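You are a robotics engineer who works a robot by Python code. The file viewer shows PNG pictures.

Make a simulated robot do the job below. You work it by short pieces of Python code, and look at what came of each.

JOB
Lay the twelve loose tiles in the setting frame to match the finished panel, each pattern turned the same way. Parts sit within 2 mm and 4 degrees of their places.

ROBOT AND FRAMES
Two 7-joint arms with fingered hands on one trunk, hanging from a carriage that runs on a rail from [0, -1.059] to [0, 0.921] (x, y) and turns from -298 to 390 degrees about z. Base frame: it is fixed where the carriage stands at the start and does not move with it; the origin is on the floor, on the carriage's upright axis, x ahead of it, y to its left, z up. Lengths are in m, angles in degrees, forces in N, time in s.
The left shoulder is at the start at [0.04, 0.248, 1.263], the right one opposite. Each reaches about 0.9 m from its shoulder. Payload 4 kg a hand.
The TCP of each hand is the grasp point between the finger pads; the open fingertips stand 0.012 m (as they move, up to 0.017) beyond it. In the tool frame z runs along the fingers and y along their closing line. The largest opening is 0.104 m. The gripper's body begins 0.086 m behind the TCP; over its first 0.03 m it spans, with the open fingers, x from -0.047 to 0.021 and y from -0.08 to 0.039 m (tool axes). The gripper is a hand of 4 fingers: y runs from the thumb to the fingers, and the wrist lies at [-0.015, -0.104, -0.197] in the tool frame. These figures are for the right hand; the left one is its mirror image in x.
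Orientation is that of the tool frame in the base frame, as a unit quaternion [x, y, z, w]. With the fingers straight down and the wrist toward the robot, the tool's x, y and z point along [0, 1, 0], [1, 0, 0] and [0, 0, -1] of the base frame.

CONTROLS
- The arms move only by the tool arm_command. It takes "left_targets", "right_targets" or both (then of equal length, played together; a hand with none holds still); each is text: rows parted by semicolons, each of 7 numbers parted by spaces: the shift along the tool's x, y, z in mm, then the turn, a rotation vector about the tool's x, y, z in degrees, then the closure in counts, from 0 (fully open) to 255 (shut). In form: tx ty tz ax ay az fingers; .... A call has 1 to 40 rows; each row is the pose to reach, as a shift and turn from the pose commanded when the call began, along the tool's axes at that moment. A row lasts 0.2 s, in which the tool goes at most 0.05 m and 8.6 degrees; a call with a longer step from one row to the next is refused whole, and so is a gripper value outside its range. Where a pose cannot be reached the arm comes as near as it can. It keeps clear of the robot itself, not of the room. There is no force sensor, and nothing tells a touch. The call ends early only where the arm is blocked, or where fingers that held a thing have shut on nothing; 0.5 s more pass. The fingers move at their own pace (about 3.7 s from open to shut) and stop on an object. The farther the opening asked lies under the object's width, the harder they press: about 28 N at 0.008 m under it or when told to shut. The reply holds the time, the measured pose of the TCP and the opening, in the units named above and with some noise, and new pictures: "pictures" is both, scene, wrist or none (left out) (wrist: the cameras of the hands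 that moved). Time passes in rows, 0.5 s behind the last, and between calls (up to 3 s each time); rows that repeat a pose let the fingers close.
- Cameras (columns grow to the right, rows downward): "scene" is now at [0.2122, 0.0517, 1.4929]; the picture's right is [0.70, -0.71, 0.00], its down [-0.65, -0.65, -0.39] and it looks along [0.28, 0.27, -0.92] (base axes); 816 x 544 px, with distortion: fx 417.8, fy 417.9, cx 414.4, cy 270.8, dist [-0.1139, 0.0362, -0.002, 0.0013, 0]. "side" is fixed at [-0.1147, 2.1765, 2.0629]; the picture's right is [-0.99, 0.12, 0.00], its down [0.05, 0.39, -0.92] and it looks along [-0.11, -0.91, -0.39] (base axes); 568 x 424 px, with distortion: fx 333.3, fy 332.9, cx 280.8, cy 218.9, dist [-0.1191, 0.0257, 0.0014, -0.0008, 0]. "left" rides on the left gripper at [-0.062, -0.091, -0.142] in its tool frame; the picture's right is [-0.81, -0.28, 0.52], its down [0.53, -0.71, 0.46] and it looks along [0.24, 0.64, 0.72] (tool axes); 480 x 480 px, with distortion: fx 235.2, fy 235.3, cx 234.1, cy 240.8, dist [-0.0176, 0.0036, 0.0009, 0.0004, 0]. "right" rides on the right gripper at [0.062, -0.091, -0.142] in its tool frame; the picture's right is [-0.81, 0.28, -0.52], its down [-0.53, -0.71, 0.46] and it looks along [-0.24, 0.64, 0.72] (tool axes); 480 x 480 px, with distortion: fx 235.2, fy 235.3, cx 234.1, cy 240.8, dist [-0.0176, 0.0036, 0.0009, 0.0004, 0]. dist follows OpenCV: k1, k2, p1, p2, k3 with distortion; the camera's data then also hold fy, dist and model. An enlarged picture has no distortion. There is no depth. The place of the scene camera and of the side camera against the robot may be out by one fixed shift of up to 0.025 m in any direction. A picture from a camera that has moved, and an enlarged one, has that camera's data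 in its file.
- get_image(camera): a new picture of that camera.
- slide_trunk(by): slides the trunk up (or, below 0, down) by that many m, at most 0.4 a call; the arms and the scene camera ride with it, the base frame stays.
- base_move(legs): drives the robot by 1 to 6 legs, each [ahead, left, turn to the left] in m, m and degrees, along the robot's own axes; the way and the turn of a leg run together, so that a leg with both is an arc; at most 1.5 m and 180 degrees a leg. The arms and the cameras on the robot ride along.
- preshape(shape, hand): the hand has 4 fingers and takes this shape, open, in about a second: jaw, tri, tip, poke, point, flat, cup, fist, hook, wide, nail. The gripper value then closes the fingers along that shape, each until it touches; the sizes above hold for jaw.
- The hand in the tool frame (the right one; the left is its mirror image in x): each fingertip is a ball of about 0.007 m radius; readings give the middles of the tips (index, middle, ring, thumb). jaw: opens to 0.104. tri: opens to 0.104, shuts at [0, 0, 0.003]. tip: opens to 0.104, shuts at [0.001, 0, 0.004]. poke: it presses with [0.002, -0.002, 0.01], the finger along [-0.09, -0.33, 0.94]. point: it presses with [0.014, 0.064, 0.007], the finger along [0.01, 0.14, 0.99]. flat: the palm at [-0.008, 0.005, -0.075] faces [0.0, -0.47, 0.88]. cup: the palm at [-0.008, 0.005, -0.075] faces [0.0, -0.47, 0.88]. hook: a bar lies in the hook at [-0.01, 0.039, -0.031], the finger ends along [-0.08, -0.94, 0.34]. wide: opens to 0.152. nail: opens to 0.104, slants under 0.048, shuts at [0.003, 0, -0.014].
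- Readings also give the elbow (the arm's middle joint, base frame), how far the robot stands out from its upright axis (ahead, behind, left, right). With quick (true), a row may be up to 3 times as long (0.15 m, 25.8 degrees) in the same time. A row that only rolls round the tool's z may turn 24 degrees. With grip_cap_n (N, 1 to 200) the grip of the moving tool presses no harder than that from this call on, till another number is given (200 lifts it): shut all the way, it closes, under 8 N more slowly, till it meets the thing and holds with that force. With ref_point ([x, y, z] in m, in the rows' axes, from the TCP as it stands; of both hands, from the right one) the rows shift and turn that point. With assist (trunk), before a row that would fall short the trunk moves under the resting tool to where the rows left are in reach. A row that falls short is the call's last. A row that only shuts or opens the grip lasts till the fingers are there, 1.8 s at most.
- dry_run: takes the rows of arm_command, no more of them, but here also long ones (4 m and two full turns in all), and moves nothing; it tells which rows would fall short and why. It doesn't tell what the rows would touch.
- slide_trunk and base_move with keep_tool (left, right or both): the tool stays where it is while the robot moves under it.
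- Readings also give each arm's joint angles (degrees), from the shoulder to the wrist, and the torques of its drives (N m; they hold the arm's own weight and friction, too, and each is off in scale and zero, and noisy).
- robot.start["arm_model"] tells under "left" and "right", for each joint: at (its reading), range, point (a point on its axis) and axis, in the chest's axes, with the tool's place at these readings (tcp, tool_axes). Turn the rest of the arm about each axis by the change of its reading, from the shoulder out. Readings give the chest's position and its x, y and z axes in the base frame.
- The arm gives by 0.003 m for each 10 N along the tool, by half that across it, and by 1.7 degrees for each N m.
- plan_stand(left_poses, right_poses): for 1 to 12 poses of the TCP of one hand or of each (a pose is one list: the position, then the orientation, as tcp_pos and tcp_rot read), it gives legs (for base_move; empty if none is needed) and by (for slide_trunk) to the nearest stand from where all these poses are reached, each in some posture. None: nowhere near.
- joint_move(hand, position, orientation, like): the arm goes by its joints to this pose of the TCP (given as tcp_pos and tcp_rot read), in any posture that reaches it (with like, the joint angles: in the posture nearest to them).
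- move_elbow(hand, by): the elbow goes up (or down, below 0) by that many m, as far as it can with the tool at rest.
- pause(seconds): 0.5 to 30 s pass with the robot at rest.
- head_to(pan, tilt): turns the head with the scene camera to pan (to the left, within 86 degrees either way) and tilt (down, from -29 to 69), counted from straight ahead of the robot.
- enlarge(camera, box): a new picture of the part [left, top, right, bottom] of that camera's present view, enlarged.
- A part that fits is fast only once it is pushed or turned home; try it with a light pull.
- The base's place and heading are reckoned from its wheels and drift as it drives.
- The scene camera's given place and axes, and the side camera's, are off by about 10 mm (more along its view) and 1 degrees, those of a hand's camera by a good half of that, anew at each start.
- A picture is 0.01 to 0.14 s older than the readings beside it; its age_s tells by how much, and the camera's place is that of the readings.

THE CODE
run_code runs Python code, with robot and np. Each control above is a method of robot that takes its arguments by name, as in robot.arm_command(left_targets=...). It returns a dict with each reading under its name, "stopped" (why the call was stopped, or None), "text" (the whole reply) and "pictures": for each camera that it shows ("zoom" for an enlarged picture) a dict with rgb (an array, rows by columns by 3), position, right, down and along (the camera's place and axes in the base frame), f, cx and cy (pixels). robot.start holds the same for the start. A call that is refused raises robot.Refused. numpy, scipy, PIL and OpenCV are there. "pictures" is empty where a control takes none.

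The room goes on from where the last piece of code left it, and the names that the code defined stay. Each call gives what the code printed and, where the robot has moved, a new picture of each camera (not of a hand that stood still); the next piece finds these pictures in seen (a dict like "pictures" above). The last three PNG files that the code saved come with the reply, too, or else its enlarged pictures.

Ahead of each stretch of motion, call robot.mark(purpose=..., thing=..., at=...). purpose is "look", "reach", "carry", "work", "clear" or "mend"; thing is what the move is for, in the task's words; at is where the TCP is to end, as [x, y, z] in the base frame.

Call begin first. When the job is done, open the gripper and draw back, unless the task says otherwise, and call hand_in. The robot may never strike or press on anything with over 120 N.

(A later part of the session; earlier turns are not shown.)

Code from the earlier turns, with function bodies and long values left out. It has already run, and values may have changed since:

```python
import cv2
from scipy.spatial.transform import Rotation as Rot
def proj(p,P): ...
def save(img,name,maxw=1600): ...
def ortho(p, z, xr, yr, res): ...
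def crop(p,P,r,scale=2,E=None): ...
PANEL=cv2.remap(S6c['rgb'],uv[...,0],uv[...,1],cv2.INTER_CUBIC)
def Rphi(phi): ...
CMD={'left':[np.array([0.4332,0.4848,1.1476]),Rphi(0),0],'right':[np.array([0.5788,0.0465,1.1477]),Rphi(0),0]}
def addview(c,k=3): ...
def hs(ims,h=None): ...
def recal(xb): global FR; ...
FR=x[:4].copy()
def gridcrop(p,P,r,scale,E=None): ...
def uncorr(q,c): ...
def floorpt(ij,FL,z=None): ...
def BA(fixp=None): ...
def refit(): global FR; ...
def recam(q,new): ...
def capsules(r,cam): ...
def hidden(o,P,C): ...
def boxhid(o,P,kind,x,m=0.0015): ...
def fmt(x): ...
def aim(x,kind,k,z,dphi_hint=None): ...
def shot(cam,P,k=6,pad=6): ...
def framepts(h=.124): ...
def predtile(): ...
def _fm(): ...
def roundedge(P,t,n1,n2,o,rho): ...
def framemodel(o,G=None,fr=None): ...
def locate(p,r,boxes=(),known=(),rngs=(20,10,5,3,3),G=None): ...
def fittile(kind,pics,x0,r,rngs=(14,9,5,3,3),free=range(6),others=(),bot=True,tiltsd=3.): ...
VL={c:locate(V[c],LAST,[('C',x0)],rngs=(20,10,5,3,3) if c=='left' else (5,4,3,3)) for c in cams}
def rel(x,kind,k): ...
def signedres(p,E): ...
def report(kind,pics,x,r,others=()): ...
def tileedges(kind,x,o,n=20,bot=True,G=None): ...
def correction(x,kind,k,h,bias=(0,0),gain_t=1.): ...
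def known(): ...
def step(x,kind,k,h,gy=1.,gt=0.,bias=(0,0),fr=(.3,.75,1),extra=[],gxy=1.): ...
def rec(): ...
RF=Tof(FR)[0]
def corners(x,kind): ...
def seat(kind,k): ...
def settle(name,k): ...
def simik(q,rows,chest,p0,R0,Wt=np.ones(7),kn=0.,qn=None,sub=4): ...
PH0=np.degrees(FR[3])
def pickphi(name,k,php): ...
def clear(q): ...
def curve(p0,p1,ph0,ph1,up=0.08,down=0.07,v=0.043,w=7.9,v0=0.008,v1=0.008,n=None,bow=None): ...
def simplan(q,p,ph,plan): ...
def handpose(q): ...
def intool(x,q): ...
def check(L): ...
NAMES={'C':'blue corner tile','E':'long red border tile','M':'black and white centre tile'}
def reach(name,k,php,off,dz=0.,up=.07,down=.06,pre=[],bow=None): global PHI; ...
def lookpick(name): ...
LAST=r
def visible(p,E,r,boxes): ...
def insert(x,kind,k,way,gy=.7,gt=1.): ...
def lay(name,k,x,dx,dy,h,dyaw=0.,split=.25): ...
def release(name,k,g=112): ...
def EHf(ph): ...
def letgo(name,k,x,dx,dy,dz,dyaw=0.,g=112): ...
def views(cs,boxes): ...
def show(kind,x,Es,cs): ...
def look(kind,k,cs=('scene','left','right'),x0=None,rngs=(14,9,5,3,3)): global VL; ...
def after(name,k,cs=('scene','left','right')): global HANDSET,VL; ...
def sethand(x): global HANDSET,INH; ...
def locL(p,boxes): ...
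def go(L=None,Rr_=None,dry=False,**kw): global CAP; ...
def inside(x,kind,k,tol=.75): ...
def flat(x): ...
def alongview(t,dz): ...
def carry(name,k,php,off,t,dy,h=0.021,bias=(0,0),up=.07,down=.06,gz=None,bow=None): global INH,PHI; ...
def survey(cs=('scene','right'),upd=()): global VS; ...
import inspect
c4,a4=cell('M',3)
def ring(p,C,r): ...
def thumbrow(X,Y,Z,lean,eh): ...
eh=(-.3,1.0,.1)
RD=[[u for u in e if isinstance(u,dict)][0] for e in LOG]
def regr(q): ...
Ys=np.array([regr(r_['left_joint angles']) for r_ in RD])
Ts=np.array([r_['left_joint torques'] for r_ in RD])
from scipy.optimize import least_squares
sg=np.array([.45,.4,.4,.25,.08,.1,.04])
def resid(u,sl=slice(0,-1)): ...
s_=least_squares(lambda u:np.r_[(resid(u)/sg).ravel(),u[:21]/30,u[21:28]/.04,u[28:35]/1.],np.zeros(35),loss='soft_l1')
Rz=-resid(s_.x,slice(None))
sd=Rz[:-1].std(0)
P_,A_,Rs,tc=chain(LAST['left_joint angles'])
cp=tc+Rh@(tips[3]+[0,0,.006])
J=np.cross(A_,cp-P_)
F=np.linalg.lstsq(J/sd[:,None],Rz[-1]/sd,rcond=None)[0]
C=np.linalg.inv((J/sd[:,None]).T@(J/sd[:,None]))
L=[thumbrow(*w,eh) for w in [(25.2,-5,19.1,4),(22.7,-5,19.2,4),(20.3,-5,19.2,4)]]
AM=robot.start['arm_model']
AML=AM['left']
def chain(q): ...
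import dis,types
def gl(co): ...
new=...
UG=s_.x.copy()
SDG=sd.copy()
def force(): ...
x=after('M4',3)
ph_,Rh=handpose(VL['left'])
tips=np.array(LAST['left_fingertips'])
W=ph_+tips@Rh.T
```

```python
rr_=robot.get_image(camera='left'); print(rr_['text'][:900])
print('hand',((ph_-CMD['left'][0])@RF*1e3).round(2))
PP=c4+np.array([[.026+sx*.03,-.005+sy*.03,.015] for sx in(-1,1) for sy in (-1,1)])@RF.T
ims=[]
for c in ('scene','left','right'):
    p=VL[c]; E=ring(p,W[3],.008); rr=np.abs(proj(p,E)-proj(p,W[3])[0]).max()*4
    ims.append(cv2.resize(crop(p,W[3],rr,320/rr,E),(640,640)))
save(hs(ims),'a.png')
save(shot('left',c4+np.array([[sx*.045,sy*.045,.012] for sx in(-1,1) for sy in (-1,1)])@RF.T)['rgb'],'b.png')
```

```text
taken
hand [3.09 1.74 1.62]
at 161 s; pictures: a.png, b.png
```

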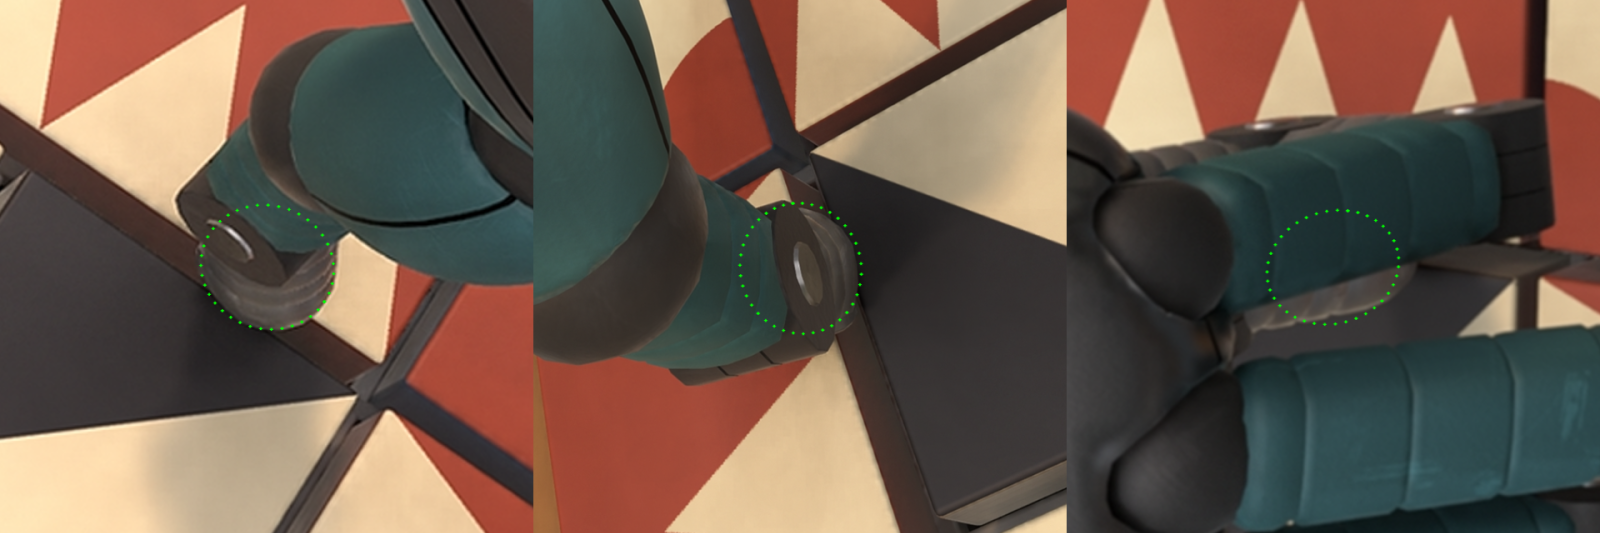

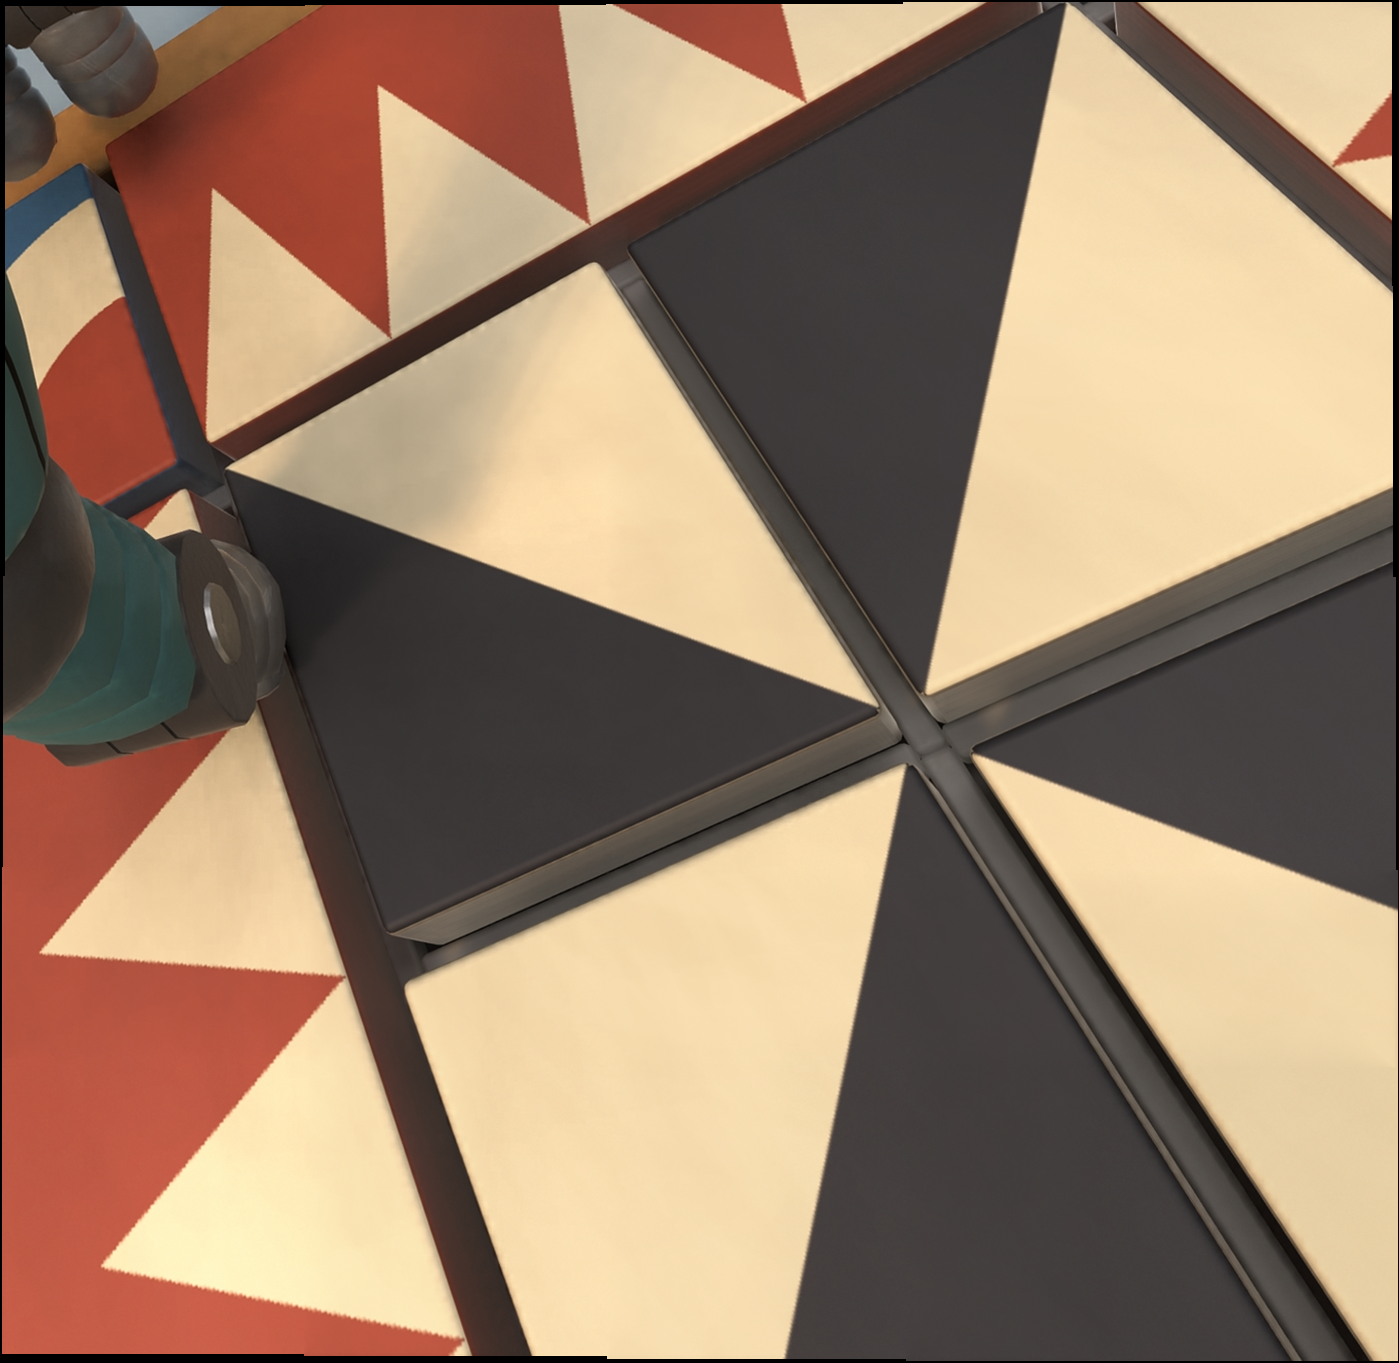

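```python
pre=[thumbrow(*w,eh) for w in [(25.2,-5,21.3,4),(26.5,-5,26,4)]]
goal=np.array([.42,.32,1.06]); pa=curve(pre[-1][0],goal,PH0-90,-40,up=.12,down=0.,v0=.016)
Dl=Rphi(PH0-90).T@pre[-1][1]; rv=Rot.from_matrix(Dl).as_rotvec(); nn=len(pa)
L=pre+[(p,Rphi(v)@Rot.from_rotvec(rv*(1-(i+1)/nn)).as_matrix(),112*max(0,min(1,1-(i-1)/(nn-3)))) for i,(p,v) in enumerate(pa)]
print([((p-c4)*1e3).round().tolist() for p,_,_ in L])
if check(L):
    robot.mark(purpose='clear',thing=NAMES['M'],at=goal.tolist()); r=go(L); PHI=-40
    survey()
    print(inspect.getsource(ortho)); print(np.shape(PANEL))
```

```text
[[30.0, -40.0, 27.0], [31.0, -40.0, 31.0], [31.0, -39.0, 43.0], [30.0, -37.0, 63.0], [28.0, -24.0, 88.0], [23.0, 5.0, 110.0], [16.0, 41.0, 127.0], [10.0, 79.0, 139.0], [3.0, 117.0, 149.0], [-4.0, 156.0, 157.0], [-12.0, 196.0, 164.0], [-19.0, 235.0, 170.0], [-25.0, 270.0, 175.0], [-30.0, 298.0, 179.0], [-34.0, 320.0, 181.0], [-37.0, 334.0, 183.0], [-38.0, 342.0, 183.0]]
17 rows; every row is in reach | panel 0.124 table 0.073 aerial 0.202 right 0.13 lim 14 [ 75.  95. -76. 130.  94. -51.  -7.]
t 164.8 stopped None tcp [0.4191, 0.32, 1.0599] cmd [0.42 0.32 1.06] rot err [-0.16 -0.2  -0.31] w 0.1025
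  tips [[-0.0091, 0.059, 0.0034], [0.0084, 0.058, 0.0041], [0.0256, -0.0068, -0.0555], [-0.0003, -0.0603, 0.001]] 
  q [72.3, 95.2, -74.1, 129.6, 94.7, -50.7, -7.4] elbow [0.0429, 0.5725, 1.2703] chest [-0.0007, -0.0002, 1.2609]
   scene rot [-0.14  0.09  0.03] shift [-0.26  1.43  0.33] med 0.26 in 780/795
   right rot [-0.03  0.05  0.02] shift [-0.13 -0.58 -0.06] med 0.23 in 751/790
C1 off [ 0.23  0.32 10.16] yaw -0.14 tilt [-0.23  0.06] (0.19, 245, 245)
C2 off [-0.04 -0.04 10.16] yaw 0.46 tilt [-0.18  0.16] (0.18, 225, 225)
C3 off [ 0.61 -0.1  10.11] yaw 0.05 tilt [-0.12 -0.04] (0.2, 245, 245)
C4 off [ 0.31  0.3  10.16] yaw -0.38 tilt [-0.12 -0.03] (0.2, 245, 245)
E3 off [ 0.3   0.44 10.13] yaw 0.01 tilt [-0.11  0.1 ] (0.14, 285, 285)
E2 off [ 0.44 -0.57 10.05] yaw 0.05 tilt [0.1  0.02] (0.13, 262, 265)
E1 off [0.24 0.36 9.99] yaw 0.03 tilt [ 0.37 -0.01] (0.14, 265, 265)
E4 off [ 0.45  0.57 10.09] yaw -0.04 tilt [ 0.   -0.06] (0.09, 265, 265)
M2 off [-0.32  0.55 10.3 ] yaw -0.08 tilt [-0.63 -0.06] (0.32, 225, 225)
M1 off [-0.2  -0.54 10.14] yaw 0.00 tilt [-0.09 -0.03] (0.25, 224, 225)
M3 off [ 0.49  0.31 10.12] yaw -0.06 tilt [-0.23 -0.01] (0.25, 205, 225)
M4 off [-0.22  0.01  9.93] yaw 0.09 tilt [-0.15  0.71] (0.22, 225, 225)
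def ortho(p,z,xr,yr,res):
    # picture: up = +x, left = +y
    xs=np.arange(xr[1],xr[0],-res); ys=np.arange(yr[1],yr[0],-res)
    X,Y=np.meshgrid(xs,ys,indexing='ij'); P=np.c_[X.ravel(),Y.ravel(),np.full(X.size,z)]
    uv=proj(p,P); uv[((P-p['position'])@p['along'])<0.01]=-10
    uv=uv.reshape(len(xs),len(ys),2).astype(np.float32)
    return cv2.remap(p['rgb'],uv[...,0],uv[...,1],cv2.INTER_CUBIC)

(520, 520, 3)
at 165 s; pictures: scene, left, side, 3551_zoom.png, 3552_zoom.png, 3553_zoom.png
```

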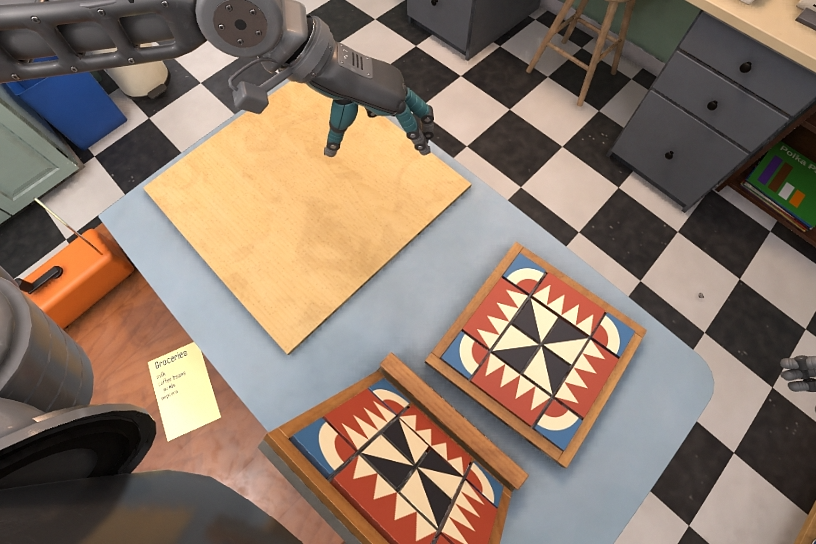

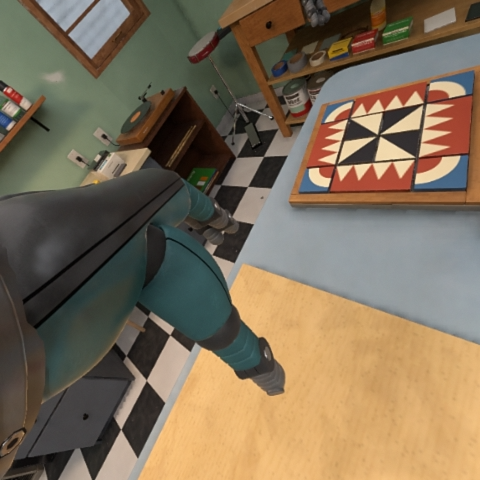

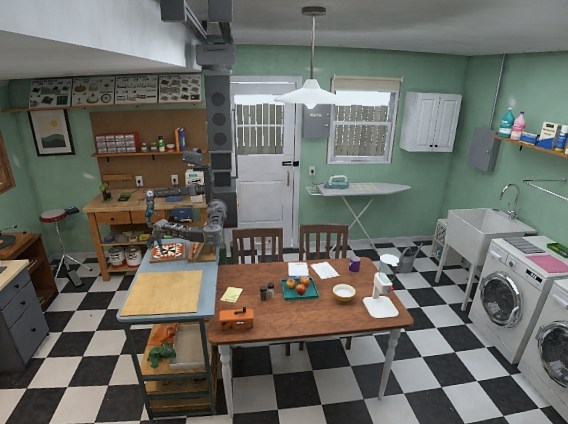

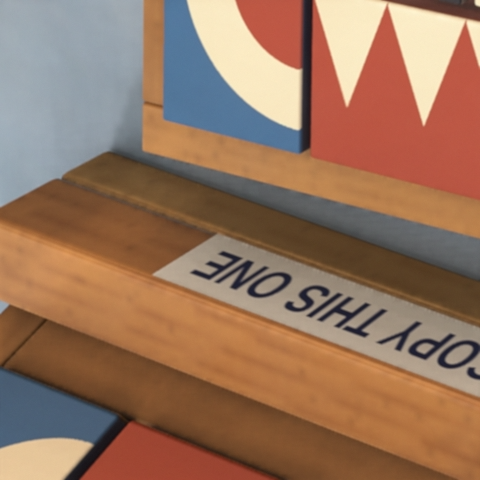

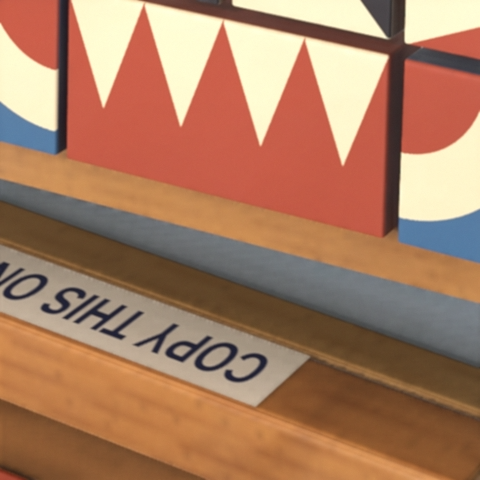

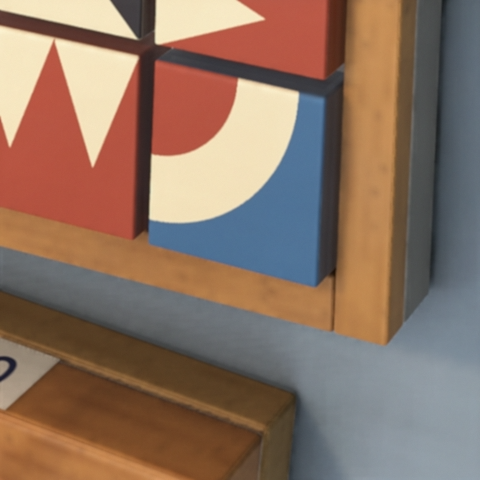

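```python
u_=np.linspace(.13,-.13,520); X_,Y_=np.meshgrid(u_,u_,indexing='ij')
PP=FR[:3]+np.c_[X_.ravel(),Y_.ravel(),np.full(X_.size,.0101)]@RF.T
uv=proj(VS['scene'],PP).reshape(520,520,2).astype(np.float32)
mine=cv2.remap(VS['scene']['rgb'],uv[...,0],uv[...,1],cv2.INTER_CUBIC)
save(hs([mine,np.asarray(PANEL)]),'a.png')
z=robot.enlarge(camera='scene',box=[240,230,711,544]); save(z['pictures']['zoom']['rgb'],'b.png')
z=robot.enlarge(camera='left',box=[280,40,480,240]); save(z['pictures']['zoom']['rgb'],'c.png')
```

```text
at 165 s; pictures: a.png, b.png, c.png
```

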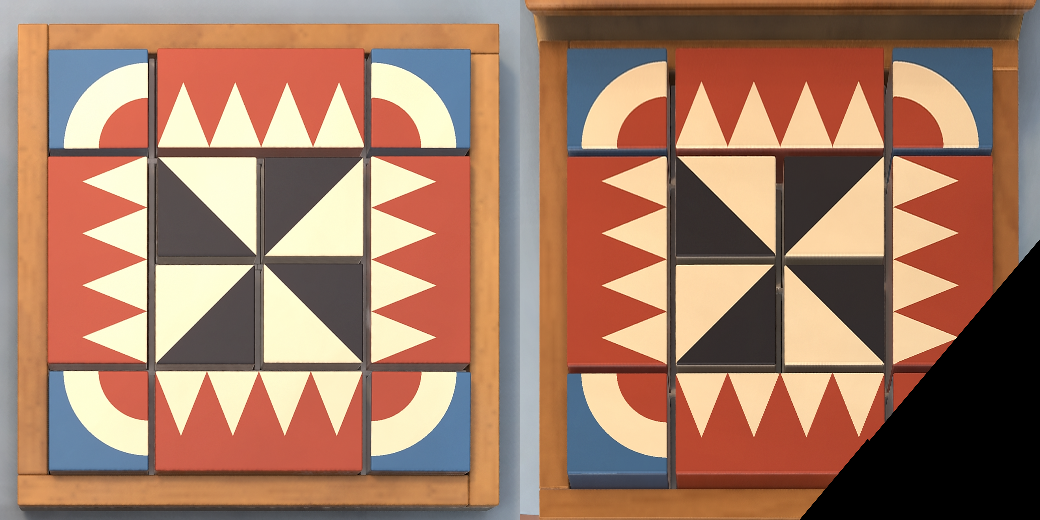

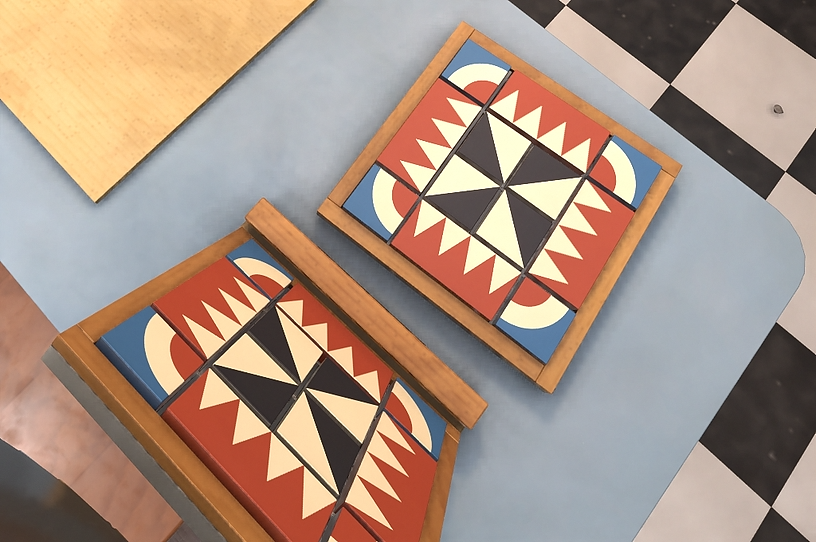

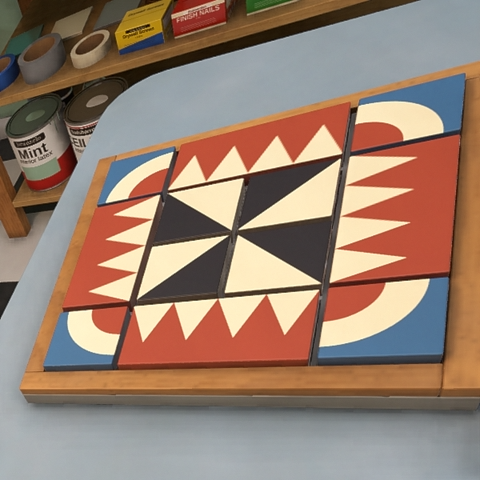

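Request:
hand_in()

```text
Handed in.
```

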